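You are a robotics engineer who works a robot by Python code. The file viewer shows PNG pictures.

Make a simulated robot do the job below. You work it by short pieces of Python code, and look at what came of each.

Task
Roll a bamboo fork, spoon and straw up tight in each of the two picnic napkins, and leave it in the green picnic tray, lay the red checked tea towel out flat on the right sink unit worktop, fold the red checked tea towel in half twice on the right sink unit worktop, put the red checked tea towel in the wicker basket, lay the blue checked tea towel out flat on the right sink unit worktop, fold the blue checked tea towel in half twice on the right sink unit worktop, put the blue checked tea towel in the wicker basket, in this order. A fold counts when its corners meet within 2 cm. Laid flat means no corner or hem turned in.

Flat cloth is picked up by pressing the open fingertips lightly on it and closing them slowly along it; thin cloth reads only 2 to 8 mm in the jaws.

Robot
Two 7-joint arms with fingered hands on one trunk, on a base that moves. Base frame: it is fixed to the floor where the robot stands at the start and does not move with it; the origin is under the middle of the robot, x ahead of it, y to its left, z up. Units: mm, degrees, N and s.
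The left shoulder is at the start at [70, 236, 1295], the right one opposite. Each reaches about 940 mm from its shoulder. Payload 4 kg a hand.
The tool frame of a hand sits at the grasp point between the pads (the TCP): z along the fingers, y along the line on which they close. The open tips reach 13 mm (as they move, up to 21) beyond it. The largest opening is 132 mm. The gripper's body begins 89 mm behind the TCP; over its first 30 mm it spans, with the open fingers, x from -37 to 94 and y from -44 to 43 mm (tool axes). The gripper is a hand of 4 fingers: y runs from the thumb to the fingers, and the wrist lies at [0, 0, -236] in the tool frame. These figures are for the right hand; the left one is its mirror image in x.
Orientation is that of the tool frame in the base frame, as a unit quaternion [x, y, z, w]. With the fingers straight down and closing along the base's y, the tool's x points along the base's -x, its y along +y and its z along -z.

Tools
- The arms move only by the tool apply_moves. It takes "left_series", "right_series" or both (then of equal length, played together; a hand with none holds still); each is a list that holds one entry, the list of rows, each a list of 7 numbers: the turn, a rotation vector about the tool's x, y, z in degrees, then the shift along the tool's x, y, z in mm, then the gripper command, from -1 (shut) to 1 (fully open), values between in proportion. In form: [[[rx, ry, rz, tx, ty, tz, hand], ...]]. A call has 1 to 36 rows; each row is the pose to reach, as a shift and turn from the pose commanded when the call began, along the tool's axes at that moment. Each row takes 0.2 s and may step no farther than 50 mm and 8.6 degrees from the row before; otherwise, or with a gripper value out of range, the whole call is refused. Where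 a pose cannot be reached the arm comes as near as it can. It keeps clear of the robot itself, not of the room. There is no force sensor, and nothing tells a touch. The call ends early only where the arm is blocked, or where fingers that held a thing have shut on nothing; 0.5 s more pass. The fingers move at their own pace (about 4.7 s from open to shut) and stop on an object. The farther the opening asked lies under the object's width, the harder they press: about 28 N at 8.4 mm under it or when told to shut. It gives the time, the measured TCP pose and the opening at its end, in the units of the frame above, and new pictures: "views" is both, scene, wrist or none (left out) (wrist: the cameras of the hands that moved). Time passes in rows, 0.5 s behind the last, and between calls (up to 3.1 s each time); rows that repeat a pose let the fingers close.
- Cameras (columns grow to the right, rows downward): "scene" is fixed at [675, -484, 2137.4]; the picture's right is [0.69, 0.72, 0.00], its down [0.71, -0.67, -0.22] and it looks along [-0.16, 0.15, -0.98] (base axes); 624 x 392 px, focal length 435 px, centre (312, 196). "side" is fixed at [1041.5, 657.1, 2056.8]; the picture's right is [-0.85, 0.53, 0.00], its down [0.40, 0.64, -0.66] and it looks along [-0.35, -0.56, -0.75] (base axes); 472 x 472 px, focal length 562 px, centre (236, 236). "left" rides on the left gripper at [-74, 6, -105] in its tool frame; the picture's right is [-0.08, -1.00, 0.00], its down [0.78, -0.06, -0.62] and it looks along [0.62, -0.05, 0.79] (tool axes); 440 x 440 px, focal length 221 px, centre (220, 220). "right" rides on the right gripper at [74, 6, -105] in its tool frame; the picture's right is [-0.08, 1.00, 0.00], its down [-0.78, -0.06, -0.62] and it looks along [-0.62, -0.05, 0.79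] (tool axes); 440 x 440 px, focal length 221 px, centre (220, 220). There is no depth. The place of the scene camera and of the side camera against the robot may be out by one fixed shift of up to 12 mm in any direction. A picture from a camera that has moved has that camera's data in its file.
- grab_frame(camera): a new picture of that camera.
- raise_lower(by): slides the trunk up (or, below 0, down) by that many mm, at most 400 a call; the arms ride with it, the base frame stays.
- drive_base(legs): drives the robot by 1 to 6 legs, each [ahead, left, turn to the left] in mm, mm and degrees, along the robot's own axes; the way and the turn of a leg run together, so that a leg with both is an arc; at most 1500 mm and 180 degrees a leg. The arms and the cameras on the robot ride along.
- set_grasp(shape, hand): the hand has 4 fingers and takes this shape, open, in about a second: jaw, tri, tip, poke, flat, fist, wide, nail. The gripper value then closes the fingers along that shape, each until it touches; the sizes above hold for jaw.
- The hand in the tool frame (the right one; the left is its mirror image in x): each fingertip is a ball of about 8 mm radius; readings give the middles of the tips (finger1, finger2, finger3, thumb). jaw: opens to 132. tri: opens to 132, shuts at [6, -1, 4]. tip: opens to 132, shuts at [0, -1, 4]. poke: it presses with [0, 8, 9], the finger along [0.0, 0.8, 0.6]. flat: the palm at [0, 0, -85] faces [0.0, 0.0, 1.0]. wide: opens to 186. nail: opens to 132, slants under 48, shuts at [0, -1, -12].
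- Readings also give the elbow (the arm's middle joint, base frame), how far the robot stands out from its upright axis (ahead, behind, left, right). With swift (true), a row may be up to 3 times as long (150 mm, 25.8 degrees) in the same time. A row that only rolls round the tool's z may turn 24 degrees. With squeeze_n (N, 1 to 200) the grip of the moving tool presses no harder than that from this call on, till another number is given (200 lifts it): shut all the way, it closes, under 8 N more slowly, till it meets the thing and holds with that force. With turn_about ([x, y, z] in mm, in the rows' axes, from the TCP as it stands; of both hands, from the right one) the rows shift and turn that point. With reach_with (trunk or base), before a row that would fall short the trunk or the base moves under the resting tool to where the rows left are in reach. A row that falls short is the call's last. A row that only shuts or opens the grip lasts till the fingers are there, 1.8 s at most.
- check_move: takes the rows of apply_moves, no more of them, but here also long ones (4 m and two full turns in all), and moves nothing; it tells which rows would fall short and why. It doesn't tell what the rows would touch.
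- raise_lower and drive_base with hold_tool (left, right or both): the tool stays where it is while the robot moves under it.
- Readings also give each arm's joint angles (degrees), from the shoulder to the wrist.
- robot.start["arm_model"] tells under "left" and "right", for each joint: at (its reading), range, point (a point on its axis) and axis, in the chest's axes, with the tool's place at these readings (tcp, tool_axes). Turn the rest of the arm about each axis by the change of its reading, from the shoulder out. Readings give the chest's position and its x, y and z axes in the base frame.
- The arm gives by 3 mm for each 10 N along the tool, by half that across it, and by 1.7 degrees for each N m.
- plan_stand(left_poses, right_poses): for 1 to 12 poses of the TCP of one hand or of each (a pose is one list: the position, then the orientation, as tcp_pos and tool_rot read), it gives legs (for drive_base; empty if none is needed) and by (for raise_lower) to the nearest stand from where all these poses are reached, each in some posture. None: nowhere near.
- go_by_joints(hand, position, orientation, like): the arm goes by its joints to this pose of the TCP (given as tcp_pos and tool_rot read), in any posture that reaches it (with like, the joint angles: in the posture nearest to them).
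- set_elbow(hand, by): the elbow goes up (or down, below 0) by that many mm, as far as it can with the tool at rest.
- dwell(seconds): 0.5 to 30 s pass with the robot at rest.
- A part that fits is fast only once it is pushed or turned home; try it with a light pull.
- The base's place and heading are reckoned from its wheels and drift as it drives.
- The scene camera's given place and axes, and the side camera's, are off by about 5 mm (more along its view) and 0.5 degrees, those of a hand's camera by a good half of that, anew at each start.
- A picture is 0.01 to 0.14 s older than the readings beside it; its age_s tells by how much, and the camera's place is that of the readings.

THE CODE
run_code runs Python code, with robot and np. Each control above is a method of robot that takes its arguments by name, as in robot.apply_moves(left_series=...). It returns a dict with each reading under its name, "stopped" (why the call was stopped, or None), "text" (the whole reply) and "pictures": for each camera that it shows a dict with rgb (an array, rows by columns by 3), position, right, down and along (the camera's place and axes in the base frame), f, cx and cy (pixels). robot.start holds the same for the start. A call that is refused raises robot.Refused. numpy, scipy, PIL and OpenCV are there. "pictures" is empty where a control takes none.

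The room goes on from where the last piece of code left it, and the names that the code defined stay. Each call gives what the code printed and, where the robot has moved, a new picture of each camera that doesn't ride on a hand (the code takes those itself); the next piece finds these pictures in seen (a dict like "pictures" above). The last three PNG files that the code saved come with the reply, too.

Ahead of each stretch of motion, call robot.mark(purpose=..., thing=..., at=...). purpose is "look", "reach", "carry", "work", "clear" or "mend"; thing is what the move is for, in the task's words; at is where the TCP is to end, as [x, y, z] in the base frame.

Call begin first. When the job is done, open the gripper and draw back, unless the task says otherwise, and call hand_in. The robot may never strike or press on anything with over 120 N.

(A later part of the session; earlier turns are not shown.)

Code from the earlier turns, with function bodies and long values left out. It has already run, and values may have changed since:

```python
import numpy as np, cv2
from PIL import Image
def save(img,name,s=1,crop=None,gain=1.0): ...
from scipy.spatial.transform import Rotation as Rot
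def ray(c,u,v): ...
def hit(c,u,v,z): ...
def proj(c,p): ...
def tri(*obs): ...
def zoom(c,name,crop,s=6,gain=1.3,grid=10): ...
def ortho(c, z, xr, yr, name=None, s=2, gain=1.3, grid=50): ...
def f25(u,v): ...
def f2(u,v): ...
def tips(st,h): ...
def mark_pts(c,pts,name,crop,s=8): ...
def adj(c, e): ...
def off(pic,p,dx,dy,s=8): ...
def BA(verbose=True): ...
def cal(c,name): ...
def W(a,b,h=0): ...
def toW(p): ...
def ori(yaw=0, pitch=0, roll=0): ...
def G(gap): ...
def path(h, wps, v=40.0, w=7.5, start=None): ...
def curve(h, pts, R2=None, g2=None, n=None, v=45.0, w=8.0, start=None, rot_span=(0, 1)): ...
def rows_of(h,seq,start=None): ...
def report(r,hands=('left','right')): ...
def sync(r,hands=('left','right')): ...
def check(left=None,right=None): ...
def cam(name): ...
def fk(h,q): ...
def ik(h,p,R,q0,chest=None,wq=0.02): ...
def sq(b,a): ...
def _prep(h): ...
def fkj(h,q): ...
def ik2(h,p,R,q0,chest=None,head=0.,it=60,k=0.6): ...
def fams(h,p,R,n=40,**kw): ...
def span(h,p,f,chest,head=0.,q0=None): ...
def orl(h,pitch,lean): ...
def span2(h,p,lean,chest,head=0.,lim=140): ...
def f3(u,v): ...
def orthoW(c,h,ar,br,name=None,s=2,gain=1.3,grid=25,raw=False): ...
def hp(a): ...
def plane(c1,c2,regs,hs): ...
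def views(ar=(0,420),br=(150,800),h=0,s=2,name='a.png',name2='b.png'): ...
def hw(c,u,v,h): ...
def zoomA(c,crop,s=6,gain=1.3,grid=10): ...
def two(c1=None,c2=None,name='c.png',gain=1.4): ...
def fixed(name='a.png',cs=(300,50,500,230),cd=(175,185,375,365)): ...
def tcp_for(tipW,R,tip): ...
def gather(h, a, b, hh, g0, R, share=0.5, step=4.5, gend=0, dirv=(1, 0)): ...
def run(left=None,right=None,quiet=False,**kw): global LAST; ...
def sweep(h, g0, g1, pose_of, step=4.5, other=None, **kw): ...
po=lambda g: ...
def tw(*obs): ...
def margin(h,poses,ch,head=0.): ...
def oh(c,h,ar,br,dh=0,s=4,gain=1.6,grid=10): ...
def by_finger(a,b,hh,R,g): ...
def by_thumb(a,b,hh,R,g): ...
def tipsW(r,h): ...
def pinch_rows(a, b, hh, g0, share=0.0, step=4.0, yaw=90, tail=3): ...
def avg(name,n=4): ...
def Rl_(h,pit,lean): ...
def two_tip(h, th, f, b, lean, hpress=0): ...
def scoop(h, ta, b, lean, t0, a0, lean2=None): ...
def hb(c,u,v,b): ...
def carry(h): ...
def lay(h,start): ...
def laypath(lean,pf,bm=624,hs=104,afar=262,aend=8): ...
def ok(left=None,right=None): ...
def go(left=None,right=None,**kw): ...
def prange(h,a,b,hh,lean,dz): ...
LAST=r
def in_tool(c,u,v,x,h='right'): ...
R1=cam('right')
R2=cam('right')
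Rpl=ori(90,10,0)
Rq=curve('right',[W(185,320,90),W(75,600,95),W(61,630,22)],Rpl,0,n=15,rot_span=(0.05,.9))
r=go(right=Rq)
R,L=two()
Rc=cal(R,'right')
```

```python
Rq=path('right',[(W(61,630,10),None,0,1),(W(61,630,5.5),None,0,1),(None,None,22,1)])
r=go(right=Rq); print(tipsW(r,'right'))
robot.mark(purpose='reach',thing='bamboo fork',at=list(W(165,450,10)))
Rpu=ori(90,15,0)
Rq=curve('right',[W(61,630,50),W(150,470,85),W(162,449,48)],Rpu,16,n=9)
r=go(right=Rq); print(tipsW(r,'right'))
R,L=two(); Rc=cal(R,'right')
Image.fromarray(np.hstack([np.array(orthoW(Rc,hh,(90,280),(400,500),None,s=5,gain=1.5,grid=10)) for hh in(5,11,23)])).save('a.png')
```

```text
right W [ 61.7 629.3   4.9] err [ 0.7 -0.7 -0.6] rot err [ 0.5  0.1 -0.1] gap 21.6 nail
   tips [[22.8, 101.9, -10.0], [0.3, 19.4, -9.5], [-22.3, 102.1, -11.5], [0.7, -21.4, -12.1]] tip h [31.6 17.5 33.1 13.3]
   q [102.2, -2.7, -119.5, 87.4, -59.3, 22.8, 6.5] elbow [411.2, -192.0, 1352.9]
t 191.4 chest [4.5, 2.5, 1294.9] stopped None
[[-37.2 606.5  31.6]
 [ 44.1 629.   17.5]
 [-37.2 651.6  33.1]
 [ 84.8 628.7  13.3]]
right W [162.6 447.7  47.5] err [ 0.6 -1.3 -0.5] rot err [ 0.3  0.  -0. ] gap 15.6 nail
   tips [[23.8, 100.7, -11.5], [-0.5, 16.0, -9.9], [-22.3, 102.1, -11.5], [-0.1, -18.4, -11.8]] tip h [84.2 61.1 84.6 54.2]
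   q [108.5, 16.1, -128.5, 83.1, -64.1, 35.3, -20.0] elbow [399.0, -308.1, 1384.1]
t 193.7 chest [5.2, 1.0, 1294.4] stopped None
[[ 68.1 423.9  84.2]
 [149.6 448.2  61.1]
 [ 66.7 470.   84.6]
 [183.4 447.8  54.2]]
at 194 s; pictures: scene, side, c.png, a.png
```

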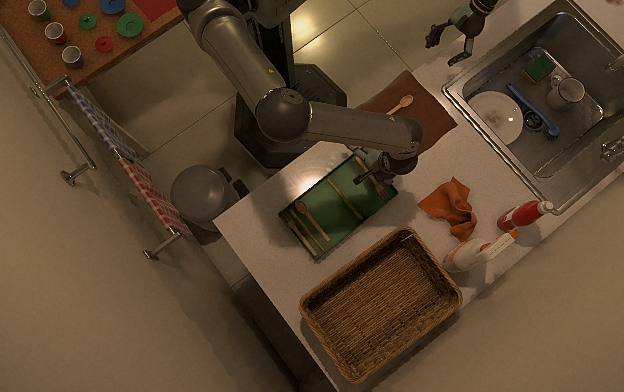

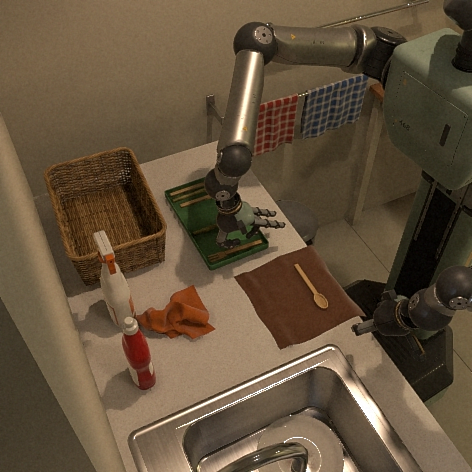

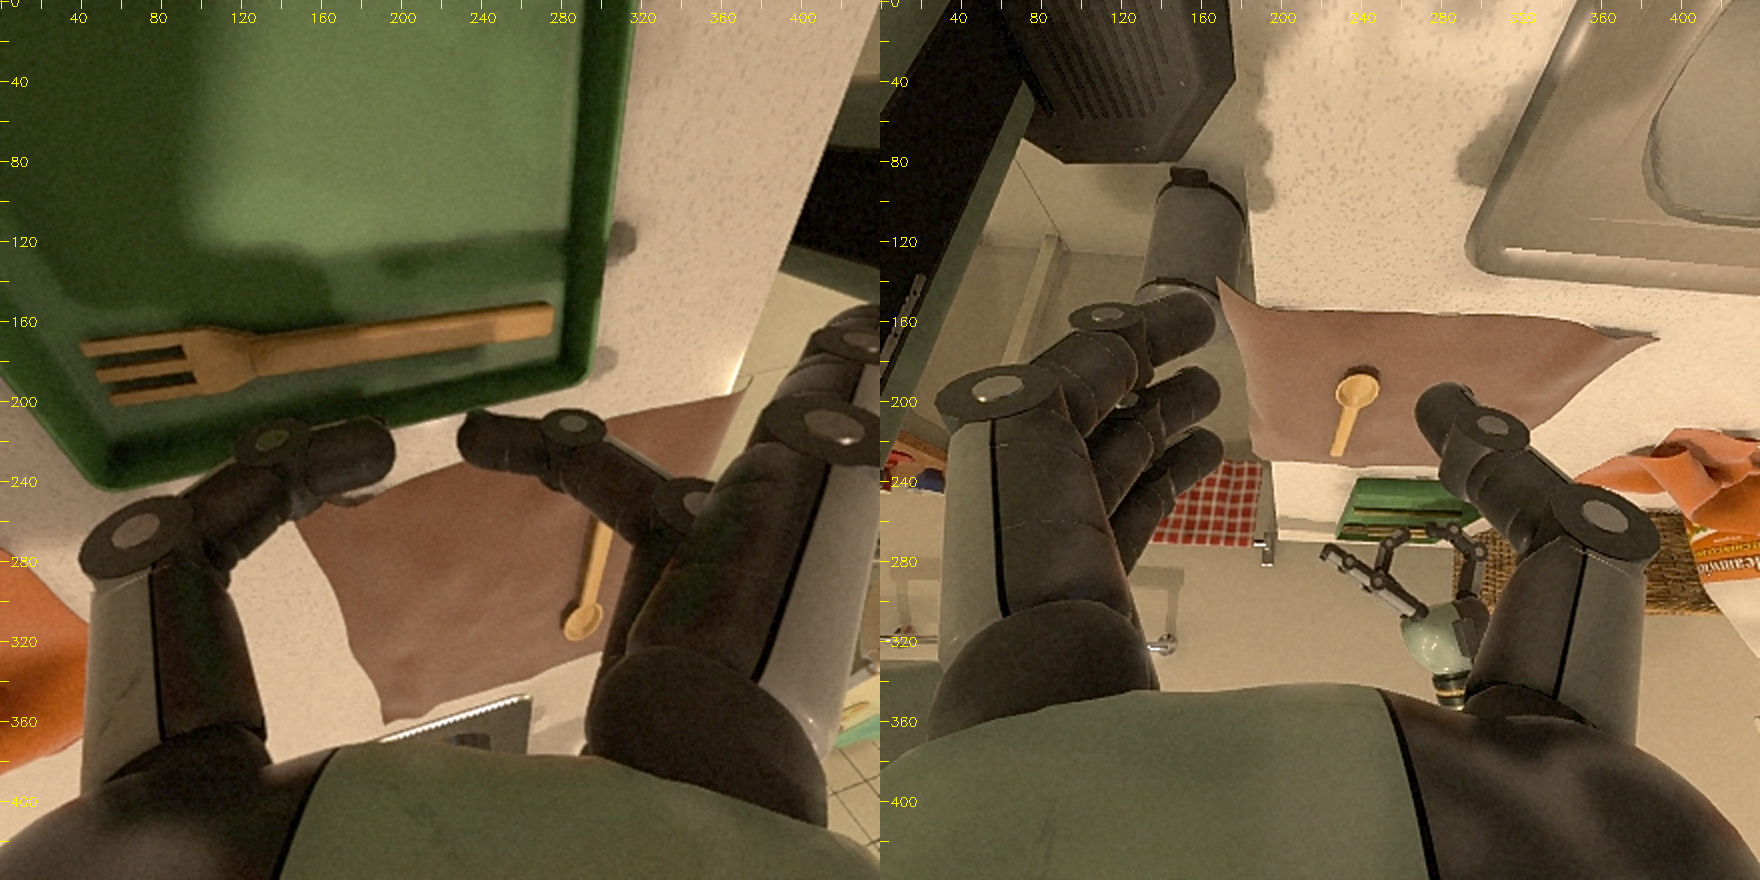

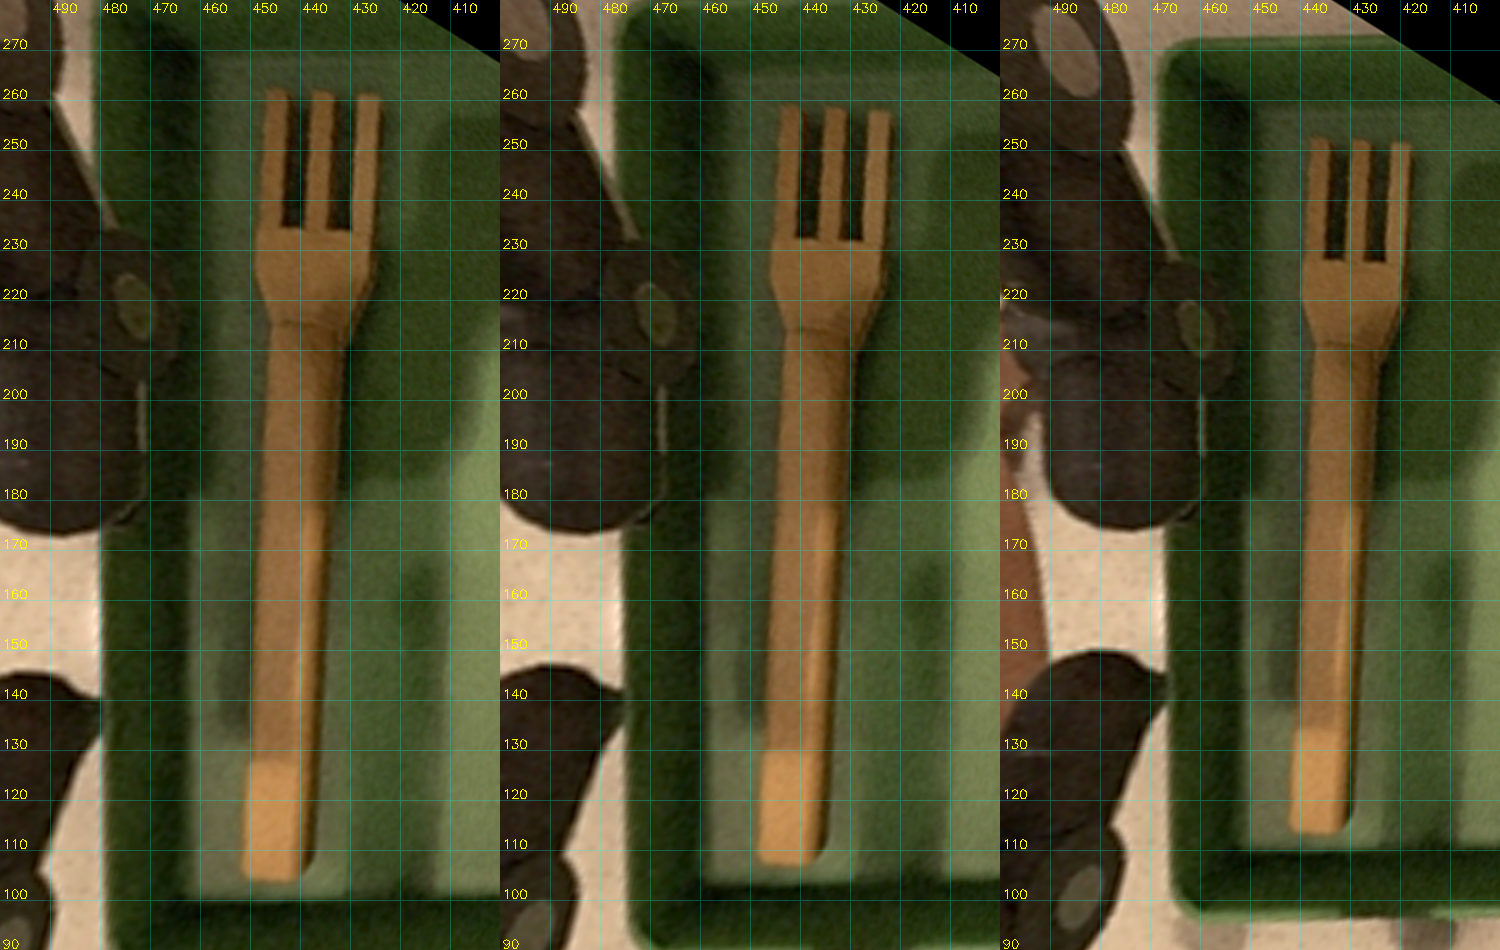

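```python
def tipat(a,b,hh,Rr,t,g): return (W(a,b,hh)-Rr.apply(t),Rr,float(g))
tn=[0,-18.4,-11.8]
Rq=[tipat(178,452,hh,Rpu,tn,16) for hh in(44,32,22,15.5)]+[tipat(178,b,15.5,Rpu,tn,16) for b in(447,439,430,423,420)]
Rq+=[tipat(178,422,26,Rpu,tn,16)]
Rpk=ori(0,0,-7)
Rq+=curve('right',[W(165,420,42),W(180,407,40)],Rpk,22,n=6,start=Rq[-1])
robot.mark(purpose='work',thing='bamboo fork',at=list(W(180,407,40)))
r=go(right=Rq); print(tipsW(r,'right'))
R,L=two(); Rc=cal(R,'right')
Image.fromarray(np.array(orthoW(Rc,11,(90,280),(310,490),None,s=5,gain=1.5,grid=10))).save('a.png')
```

```text
right W [181.3 406.3  40.5] err [ 1.3 -0.7  0.5] rot err [ 0.2 -0.2  0.2] gap 19.6 nail
   tips [[23.8, 100.7, -11.5], [0.2, 19.0, -10.1], [-22.3, 102.1, -11.5], [0.3, -21.2, -12.7]] tip h [63.7 52.8 64.1 50.6]
   q [99.5, 36.9, -109.9, 97.2, -68.5, 8.2, 66.5] elbow [362.9, -419.9, 1333.9]
t 198.9 chest [4.5, 1.0, 1295.4] stopped None
[[157.8 505.   63.7]
 [181.1 424.   52.8]
 [203.9 506.2  64.1]
 [180.9 383.8  50.6]]
at 199 s; pictures: scene, side, c.png, a.png
```

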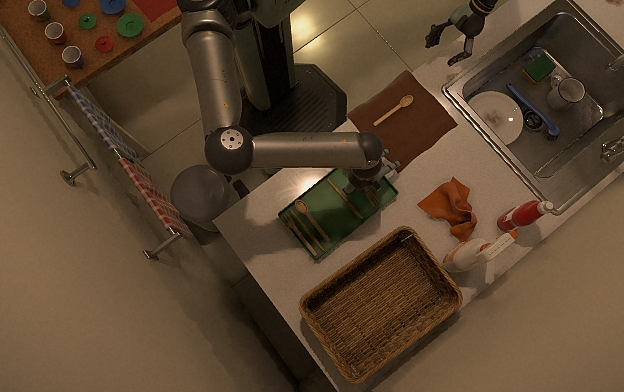

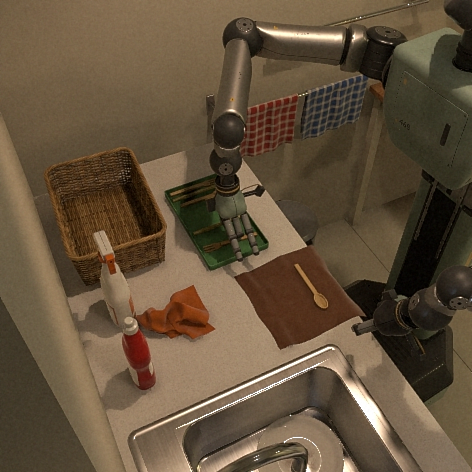

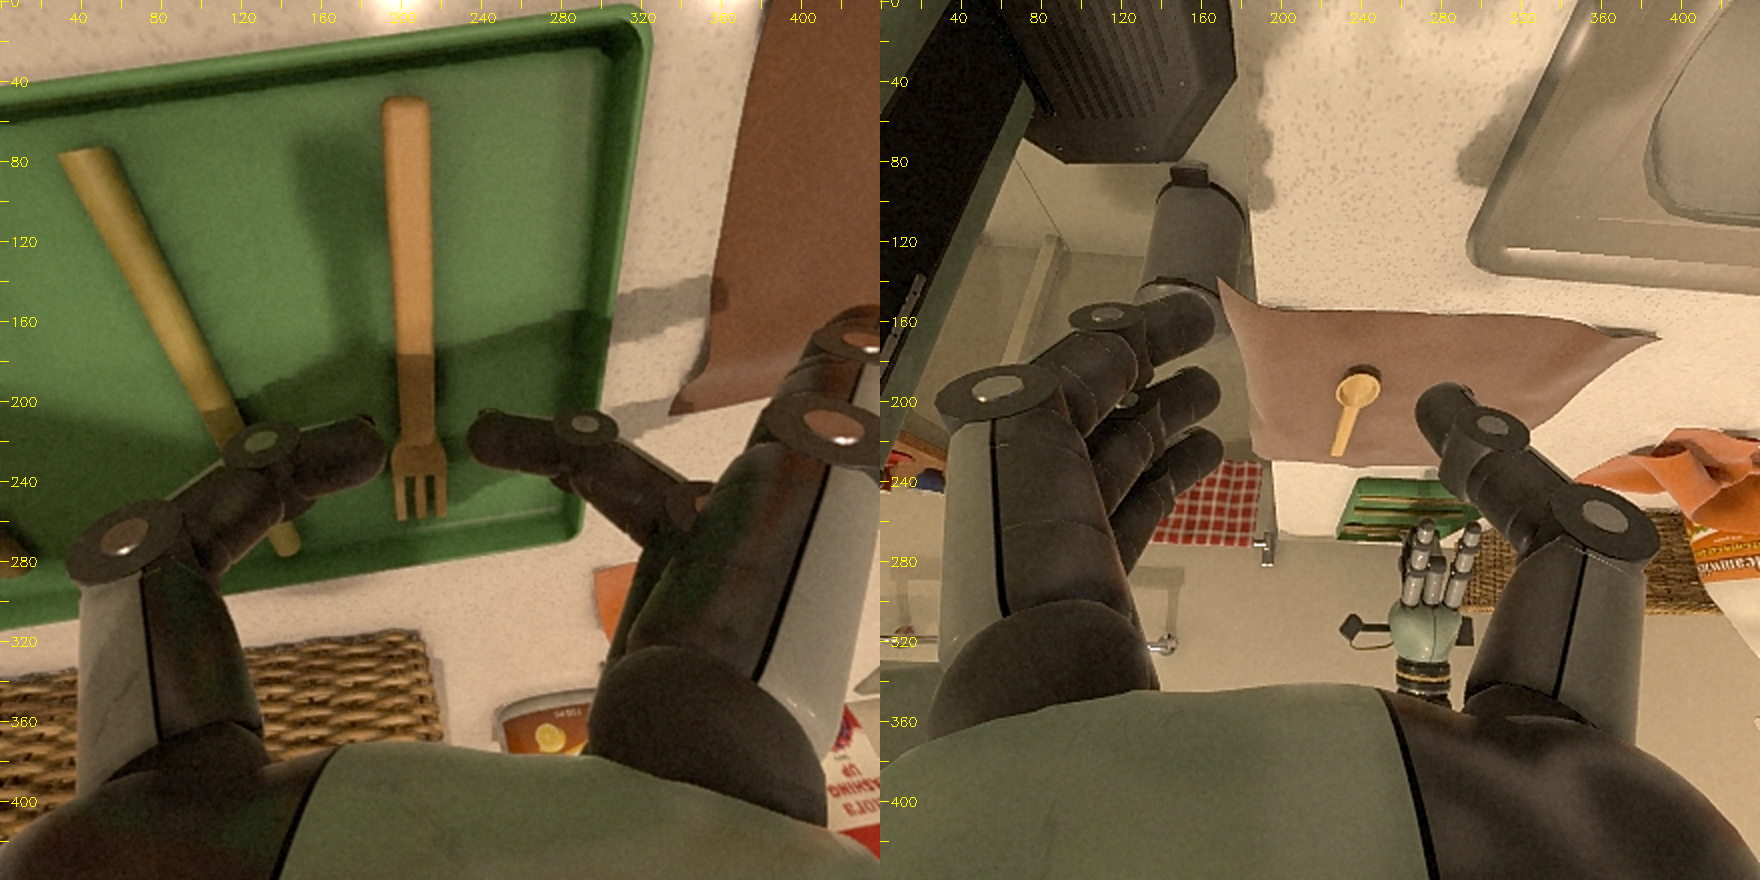

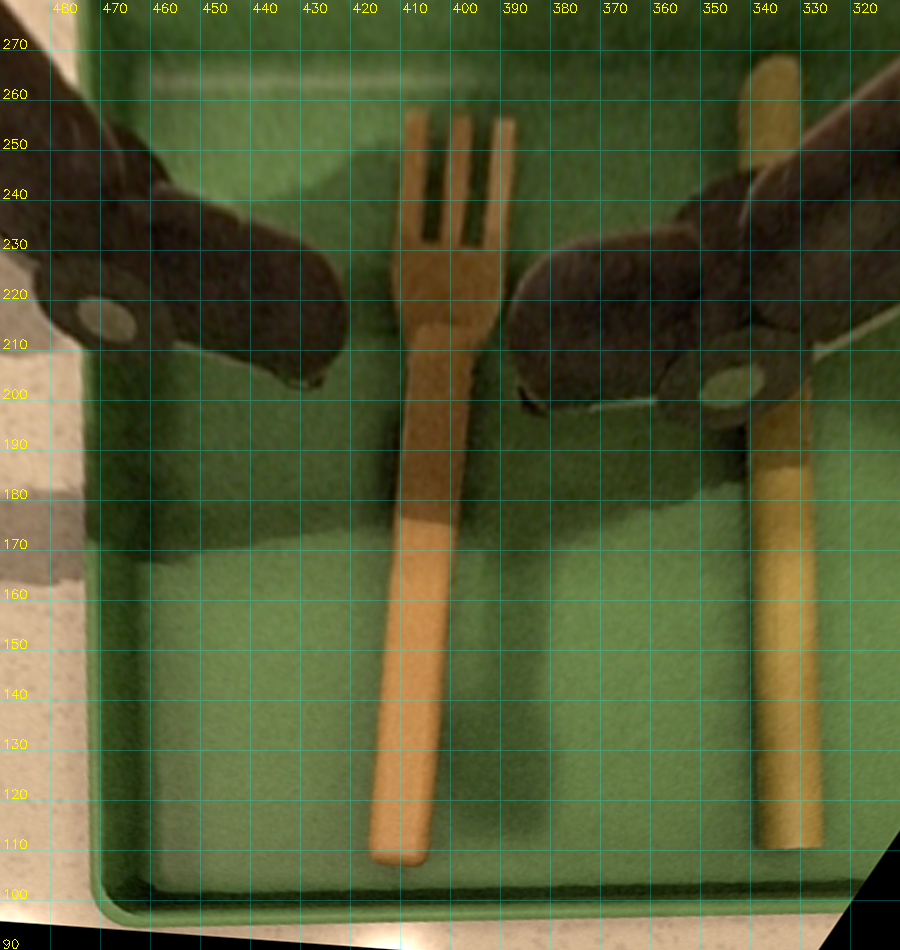

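```python
Rpk=ori(-5,0,-7)
robot.mark(purpose='reach',thing='bamboo fork',at=list(W(181,408,2.5)))
Rq=path('right',[(W(181,408,14),Rpk,21,2),(W(181,408,6),None,21,1),(W(181,408,2.5),None,21,1)])
r=go(right=Rq); print(tipsW(r,'right'))
r=run(right=path('right',[(None,None,0,1)]),squeeze_n=5); print(tipsW(r,'right'))
robot.mark(purpose='carry',thing='bamboo fork',at=list(W(61,625,14)))
r=run(right=path('right',[(W(181,408,34),None,0,4)])); print(tipsW(r,'right'))
if r['right_finger_gap']>4:
    Rq=curve('right',[W(175,420,75),W(80,600,80),W(61,622,34)],ori(90,6,0),0,n=13,rot_span=(0.05,.9))
    r=go(right=Rq); print(tipsW(r,'right'))
R,L=two(); Rc=cal(R,'right')
S,D=fixed(cs=(280,50,480,250),cd=(170,150,370,350))
```

```text
right W [182.  406.7   4.2] err [ 1.  -1.3  1.7] rot err [ 0.1 -0.3 -0.2] gap 20.2 nail
   tips [[23.8, 100.7, -11.5], [0.2, 19.0, -10.1], [-22.3, 102.1, -11.5], [0.0, -20.5, -12.9]] tip h [27.8 16.5 27.7 14.6]
   q [95.1, 36.2, -110.2, 94.9, -66.1, 5.2, 69.5] elbow [366.8, -417.0, 1310.9]
t 200.1 chest [3.9, 0.8, 1295.5] stopped None
[[166.6 506.9  27.8]
 [183.3 424.3  16.5]
 [212.7 504.4  27.7]
 [180.2 384.9  14.6]]
right W [182.  407.1   3.4] err [ 1.  -0.9  0.9] rot err [ 0.1 -0.3 -0.2] gap 8.8 nail
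   tips [[23.4, 94.7, -5.6], [-1.0, 11.0, -10.5], [-23.1, 94.8, -5.7], [-0.6, -14.3, -14.2]] tip h [20.4 15.1 20.3 15.8]
   q [95.0, 36.2, -110.3, 94.9, -66.0, 5.2, 69.4] elbow [368.0, -417.0, 1310.9]
t 201.4 chest [4.4, 0.8, 1295.4] stopped None
[[166.6 502.1  20.4]
 [183.9 416.6  15.1]
 [213.  498.2  20.3]
 [181.4 391.2  15.8]]
right W [181.8 407.   34.4] err [ 0.8 -1.   0.4] rot err [-0.  -0.3 -0.2] gap 7.7 nail
   tips [[22.6, 82.5, 1.3], [0.1, 10.2, -12.0], [-23.5, 90.9, -3.4], [-0.2, -15.1, -12.7]] tip h [43.3 47.6 48.7 45.2]
   q [97.7, 37.1, -108.5, 96.6, -69.0, 7.1, 70.4] elbow [363.9, -420.9, 1326.0]
t 202.7 chest [4.4, 0.9, 1295.5] stopped None
[[166.2 490.6  43.3]
 [182.5 415.6  47.6]
 [212.9 494.5  48.7]
 [180.7 390.5  45.2]]
right W [ 61.2 622.   32.7] err [ 0.2 -0.  -1.3] rot err [0.2 0.2 0. ] gap 6.8 nail
   tips [[22.6, 82.5, 1.3], [0.1, 11.5, -10.4], [-23.5, 90.9, -3.4], [-0.2, -15.1, -12.7]] tip h [39.8 44.2 45.1 43.8]
   q [103.1, 0.5, -113.6, 92.7, -65.3, 17.5, 7.8] elbow [410.9, -209.9, 1361.1]
t 206.5 chest [4.6, 2.4, 1294.5] stopped None
[[-21.  599.4  39.8]
 [ 50.8 621.9  44.2]
 [-28.9 645.5  45.1]
 [ 77.5 622.2  43.8]]
at 207 s; pictures: scene, side, c.png, a.png
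```

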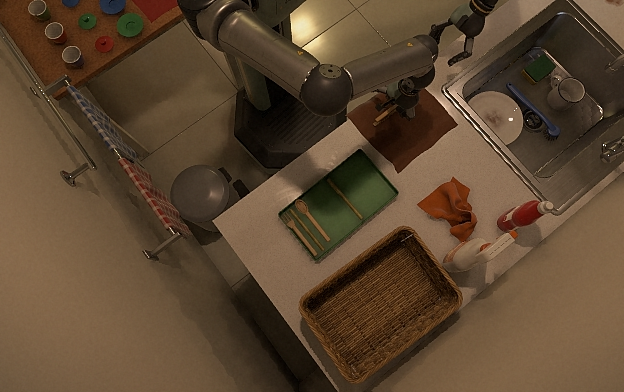

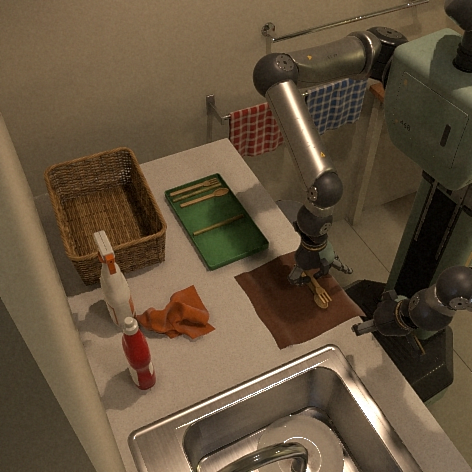

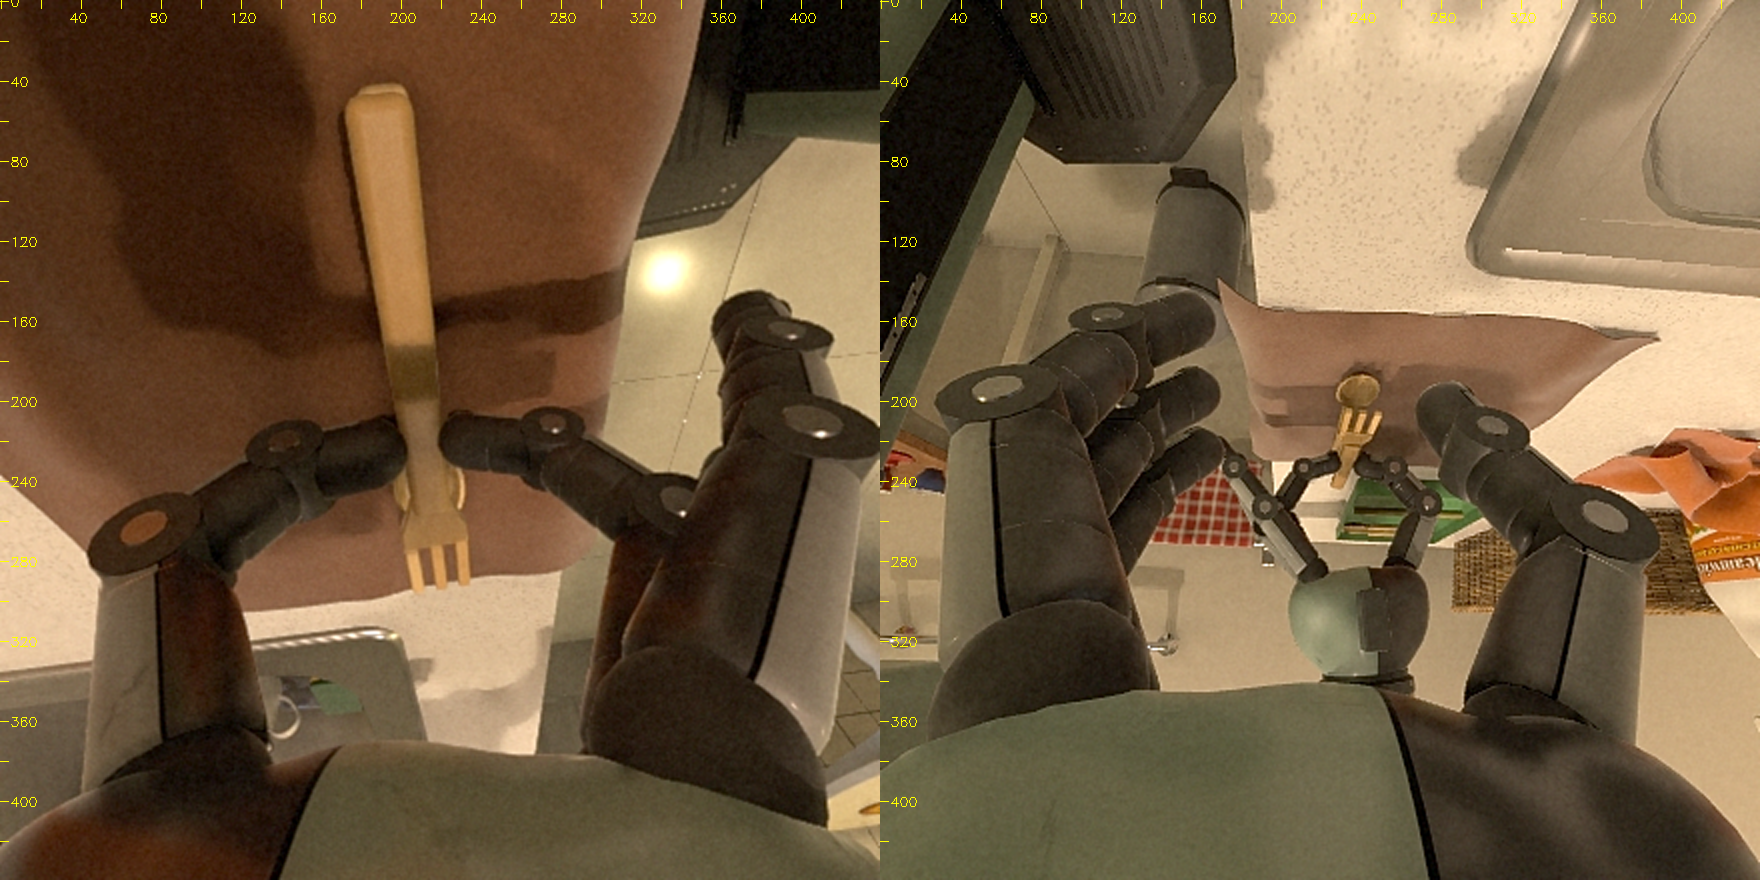

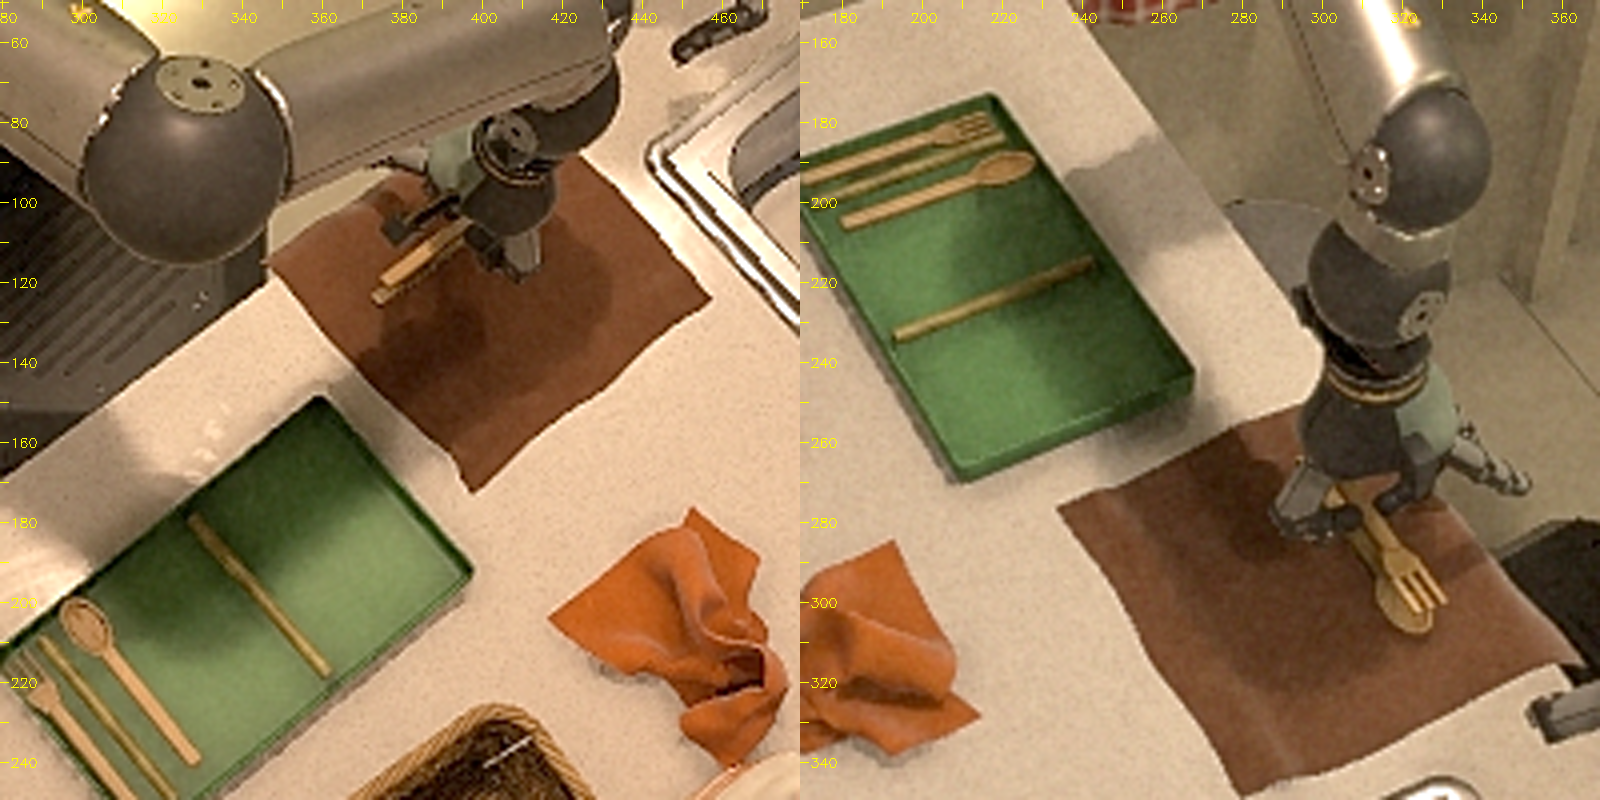

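```python
print(hw(Rc,191,42,10.5),hw(Rc,214,243,12),hw(Rc,188,48,41),hw(Rc,218,293,39))
Rq=path('right',[(W(61.5,622,19),None,0,2),(W(61.5,622,12.5),None,0,1),(None,None,22,1)])
r=go(right=Rq); print(tipsW(r,'right'))
robot.mark(purpose='reach',thing='bamboo straw',at=list(W(188,336,3)))
Rpk=ori(1,0,-7)
Rq=curve('right',[W(61,622,60),W(170,370,90),W(187,337,32)],Rpk,21,n=13,rot_span=(0.15,.95))
r=go(right=Rq); print(tipsW(r,'right'))
R,L=two(); Rc=cal(R,'right')
Image.fromarray(np.array(orthoW(Rc,10.5,(90,280),(280,400),None,s=5,gain=1.5,grid=10))).save('b.png')
S,D=fixed(cs=(340,50,470,180),cd=(240,230,370,360))
```

```text
[ 64.  545.1  10.5] [ 66. 670.  12.] [ 65.2 547.4  41. ] [ 67.6 697.6  39. ]
right W [ 62.  621.1  11.4] err [ 0.5 -0.9 -1.1] rot err [0.2 0.2 0. ] gap 22.0 nail
   tips [[23.4, 100.0, -8.8], [-0.7, 18.9, -9.9], [-23.2, 101.1, -11.7], [-0.7, -21.1, -12.8]] tip h [30.3 23.1 33.1 22. ]
   q [100.9, 0.1, -115.0, 91.5, -64.2, 15.8, 7.1] elbow [413.9, -208.1, 1348.0]
t 208.8 chest [4.6, 2.1, 1294.5] stopped None
[[-36.6 597.8  30.3]
 [ 44.2 621.9  23.1]
 [-37.4 644.4  33.1]
 [ 84.3 621.9  22. ]]
right W [188.2 336.9  32.5] err [ 1.2 -0.1  0.5] rot err [ 0.2 -0.1 -0.4] gap 21.6 nail
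   tips [[21.9, 102.4, -12.0], [0.0, 18.7, -11.0], [-23.3, 103.0, -12.4], [0.5, -20.1, -12.6]] tip h [56.4 45.6 57.1 42.6]
   q [100.5, 44.7, -112.8, 96.8, -67.9, 9.0, 56.5] elbow [335.1, -459.1, 1331.2]
t 213.3 chest [4.4, 0.6, 1294.0] stopped None
[[163.8 436.6  56.4]
 [187.7 354.1  45.6]
 [208.9 438.2  57.1]
 [188.2 315.4  42.6]]
at 213 s; pictures: scene, side, c.png, b.png, a.png
```

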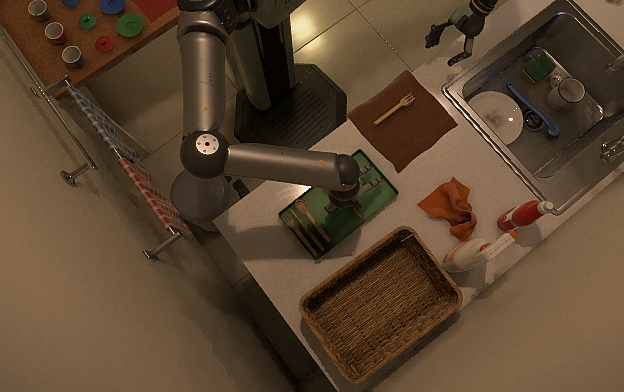

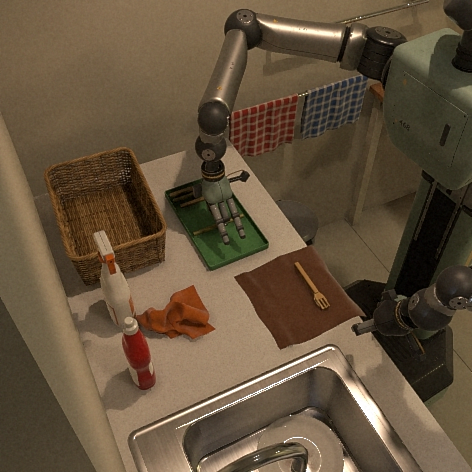

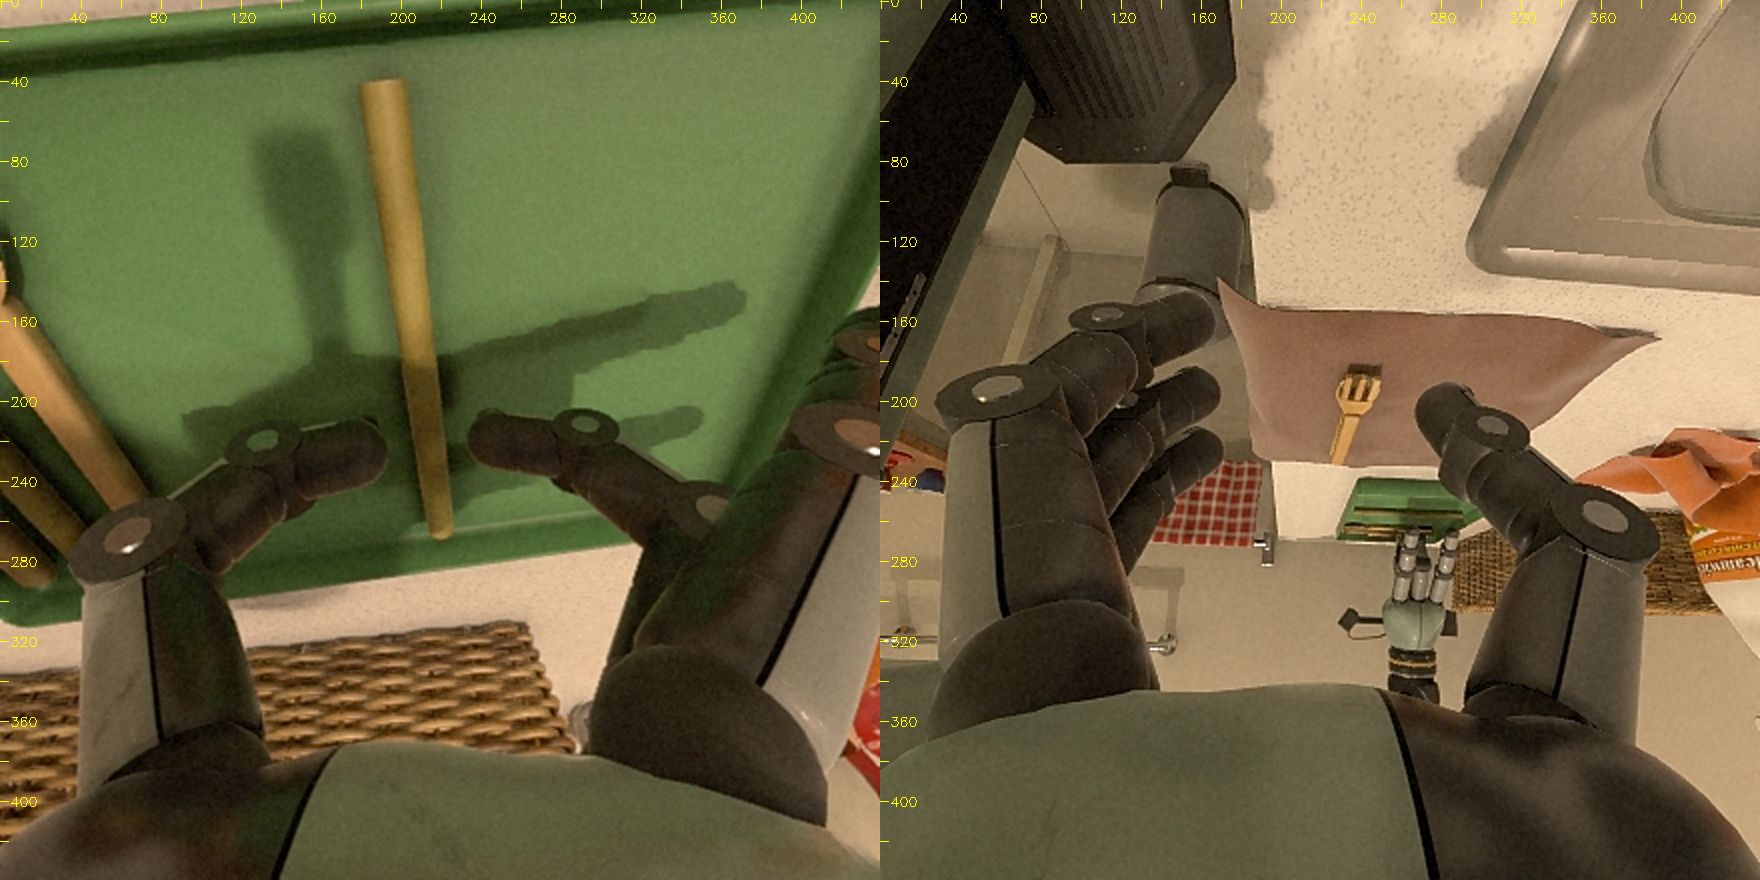

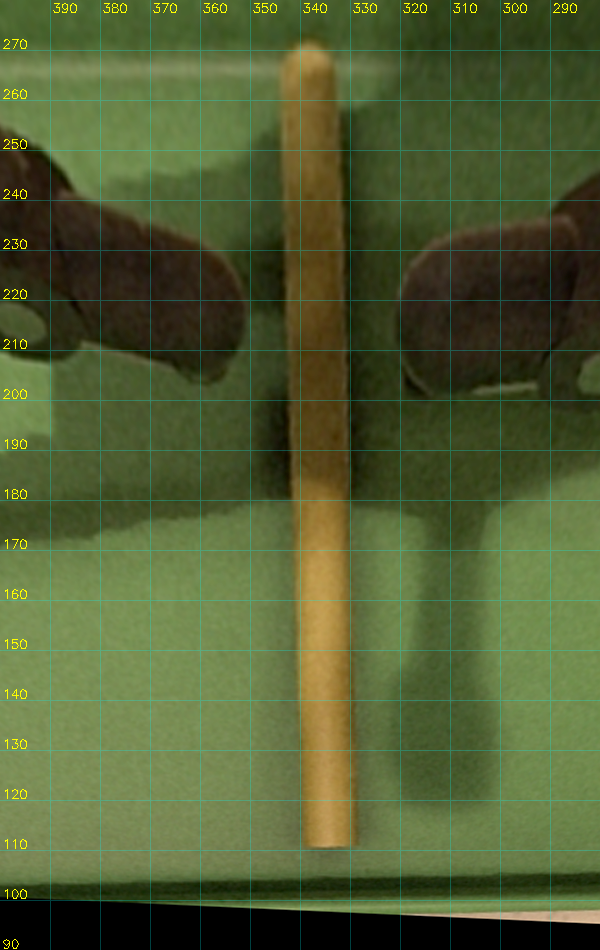

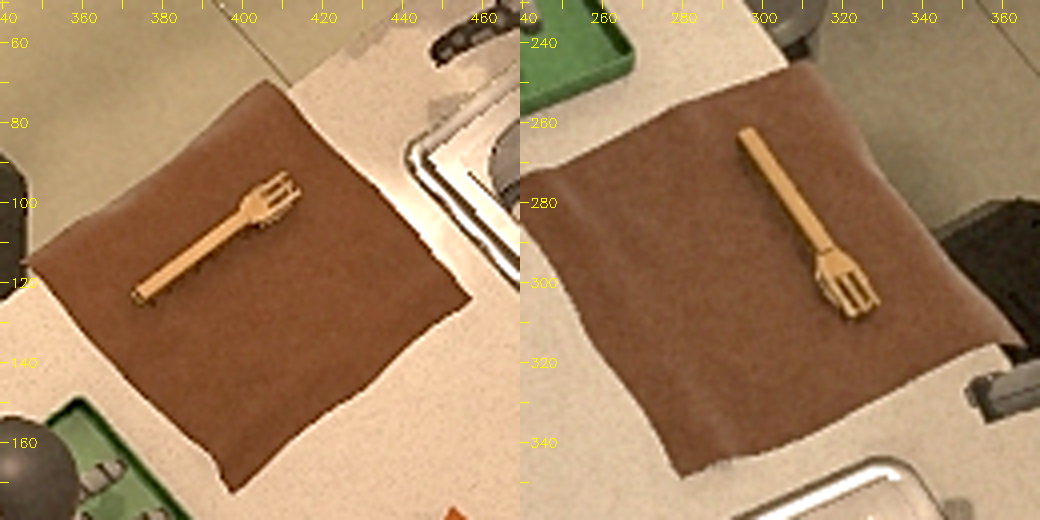

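```python
Rpk=ori(1.5,0,-7)
Rq=path('right',[(W(188,338.3,14),Rpk,21,2),(W(188,338.3,6),None,21,1),(W(188,338.3,2.8),None,21,1)])
r=go(right=Rq); print(tipsW(r,'right'))
r=run(right=path('right',[(None,None,0,1)]),squeeze_n=5); print(tipsW(r,'right'))
robot.mark(purpose='carry',thing='bamboo straw',at=list(W(48,624,8)))
r=run(right=path('right',[(W(188,338.3,34),None,0,4)])); print(tipsW(r,'right'))
if r['right_finger_gap']>4:
    Rq=curve('right',[W(180,360,100),W(70,600,110),W(48,624,40)],ori(93,-22,0),0,n=15,rot_span=(0.15,.95))
    r=go(right=Rq); print(tipsW(r,'right'))
R,L=two(); Rc=cal(R,'right')
S,D=fixed(cs=(280,50,480,250),cd=(170,150,370,350))
```

```text
right W [189.3 337.8   4.3] err [ 1.3 -0.5  1.5] rot err [ 0.3 -0.1  0.1] gap 21.6 nail
   tips [[21.9, 102.4, -12.0], [0.0, 18.7, -11.0], [-23.3, 103.0, -12.4], [0.5, -20.1, -12.6]] tip h [28.  17.4 28.7 14.5]
   q [98.3, 43.5, -115.1, 95.0, -64.3, 7.7, 56.0] elbow [341.0, -454.0, 1320.9]
t 214.6 chest [4.0, 0.6, 1294.5] stopped None
[[164.9 437.5  28. ]
 [188.8 355.1  17.4]
 [210.1 439.2  28.7]
 [189.3 316.3  14.5]]
right W [189.2 338.1   3.9] err [ 1.2 -0.2  1.1] rot err [ 0.2 -0.1  0.1] gap 5.9 nail
   tips [[23.3, 95.5, -5.7], [0.0, 9.3, -11.6], [-23.0, 95.0, -5.9], [-0.2, -14.1, -12.7]] tip h [20.7 16.5 21.1 14.8]
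   q [98.2, 43.5, -115.1, 95.1, -64.3, 7.7, 56.0] elbow [341.0, -454.0, 1320.9]
t 216.1 chest [4.1, 0.7, 1294.5] stopped None
[[163.5 431.6  20.7]
 [188.9 345.9  16.5]
 [209.8 432.2  21.1]
 [189.7 322.6  14.8]]
right W [189.6 338.   34.7] err [ 1.6 -0.3  0.7] rot err [ 0.2 -0.1  0.1] gap 2.9 nail
   tips [[23.3, 87.7, -0.2], [-0.2, 8.1, -9.5], [-23.1, 87.3, -1.2], [0.3, -13.3, -12.4]] tip h [45.1 45.1 46.3 45.4]
   q [101.1, 44.4, -113.5, 96.6, -67.6, 9.5, 56.7] elbow [336.2, -458.2, 1334.0]
t 217.5 chest [4.3, 0.6, 1294.5] stopped None
[[164.2 424.5  45.1]
 [189.6 344.9  45.1]
 [210.6 425.1  46.3]
 [189.6 323.3  45.4]]
at 217 s; pictures: scene, side, c.png, a.png
```

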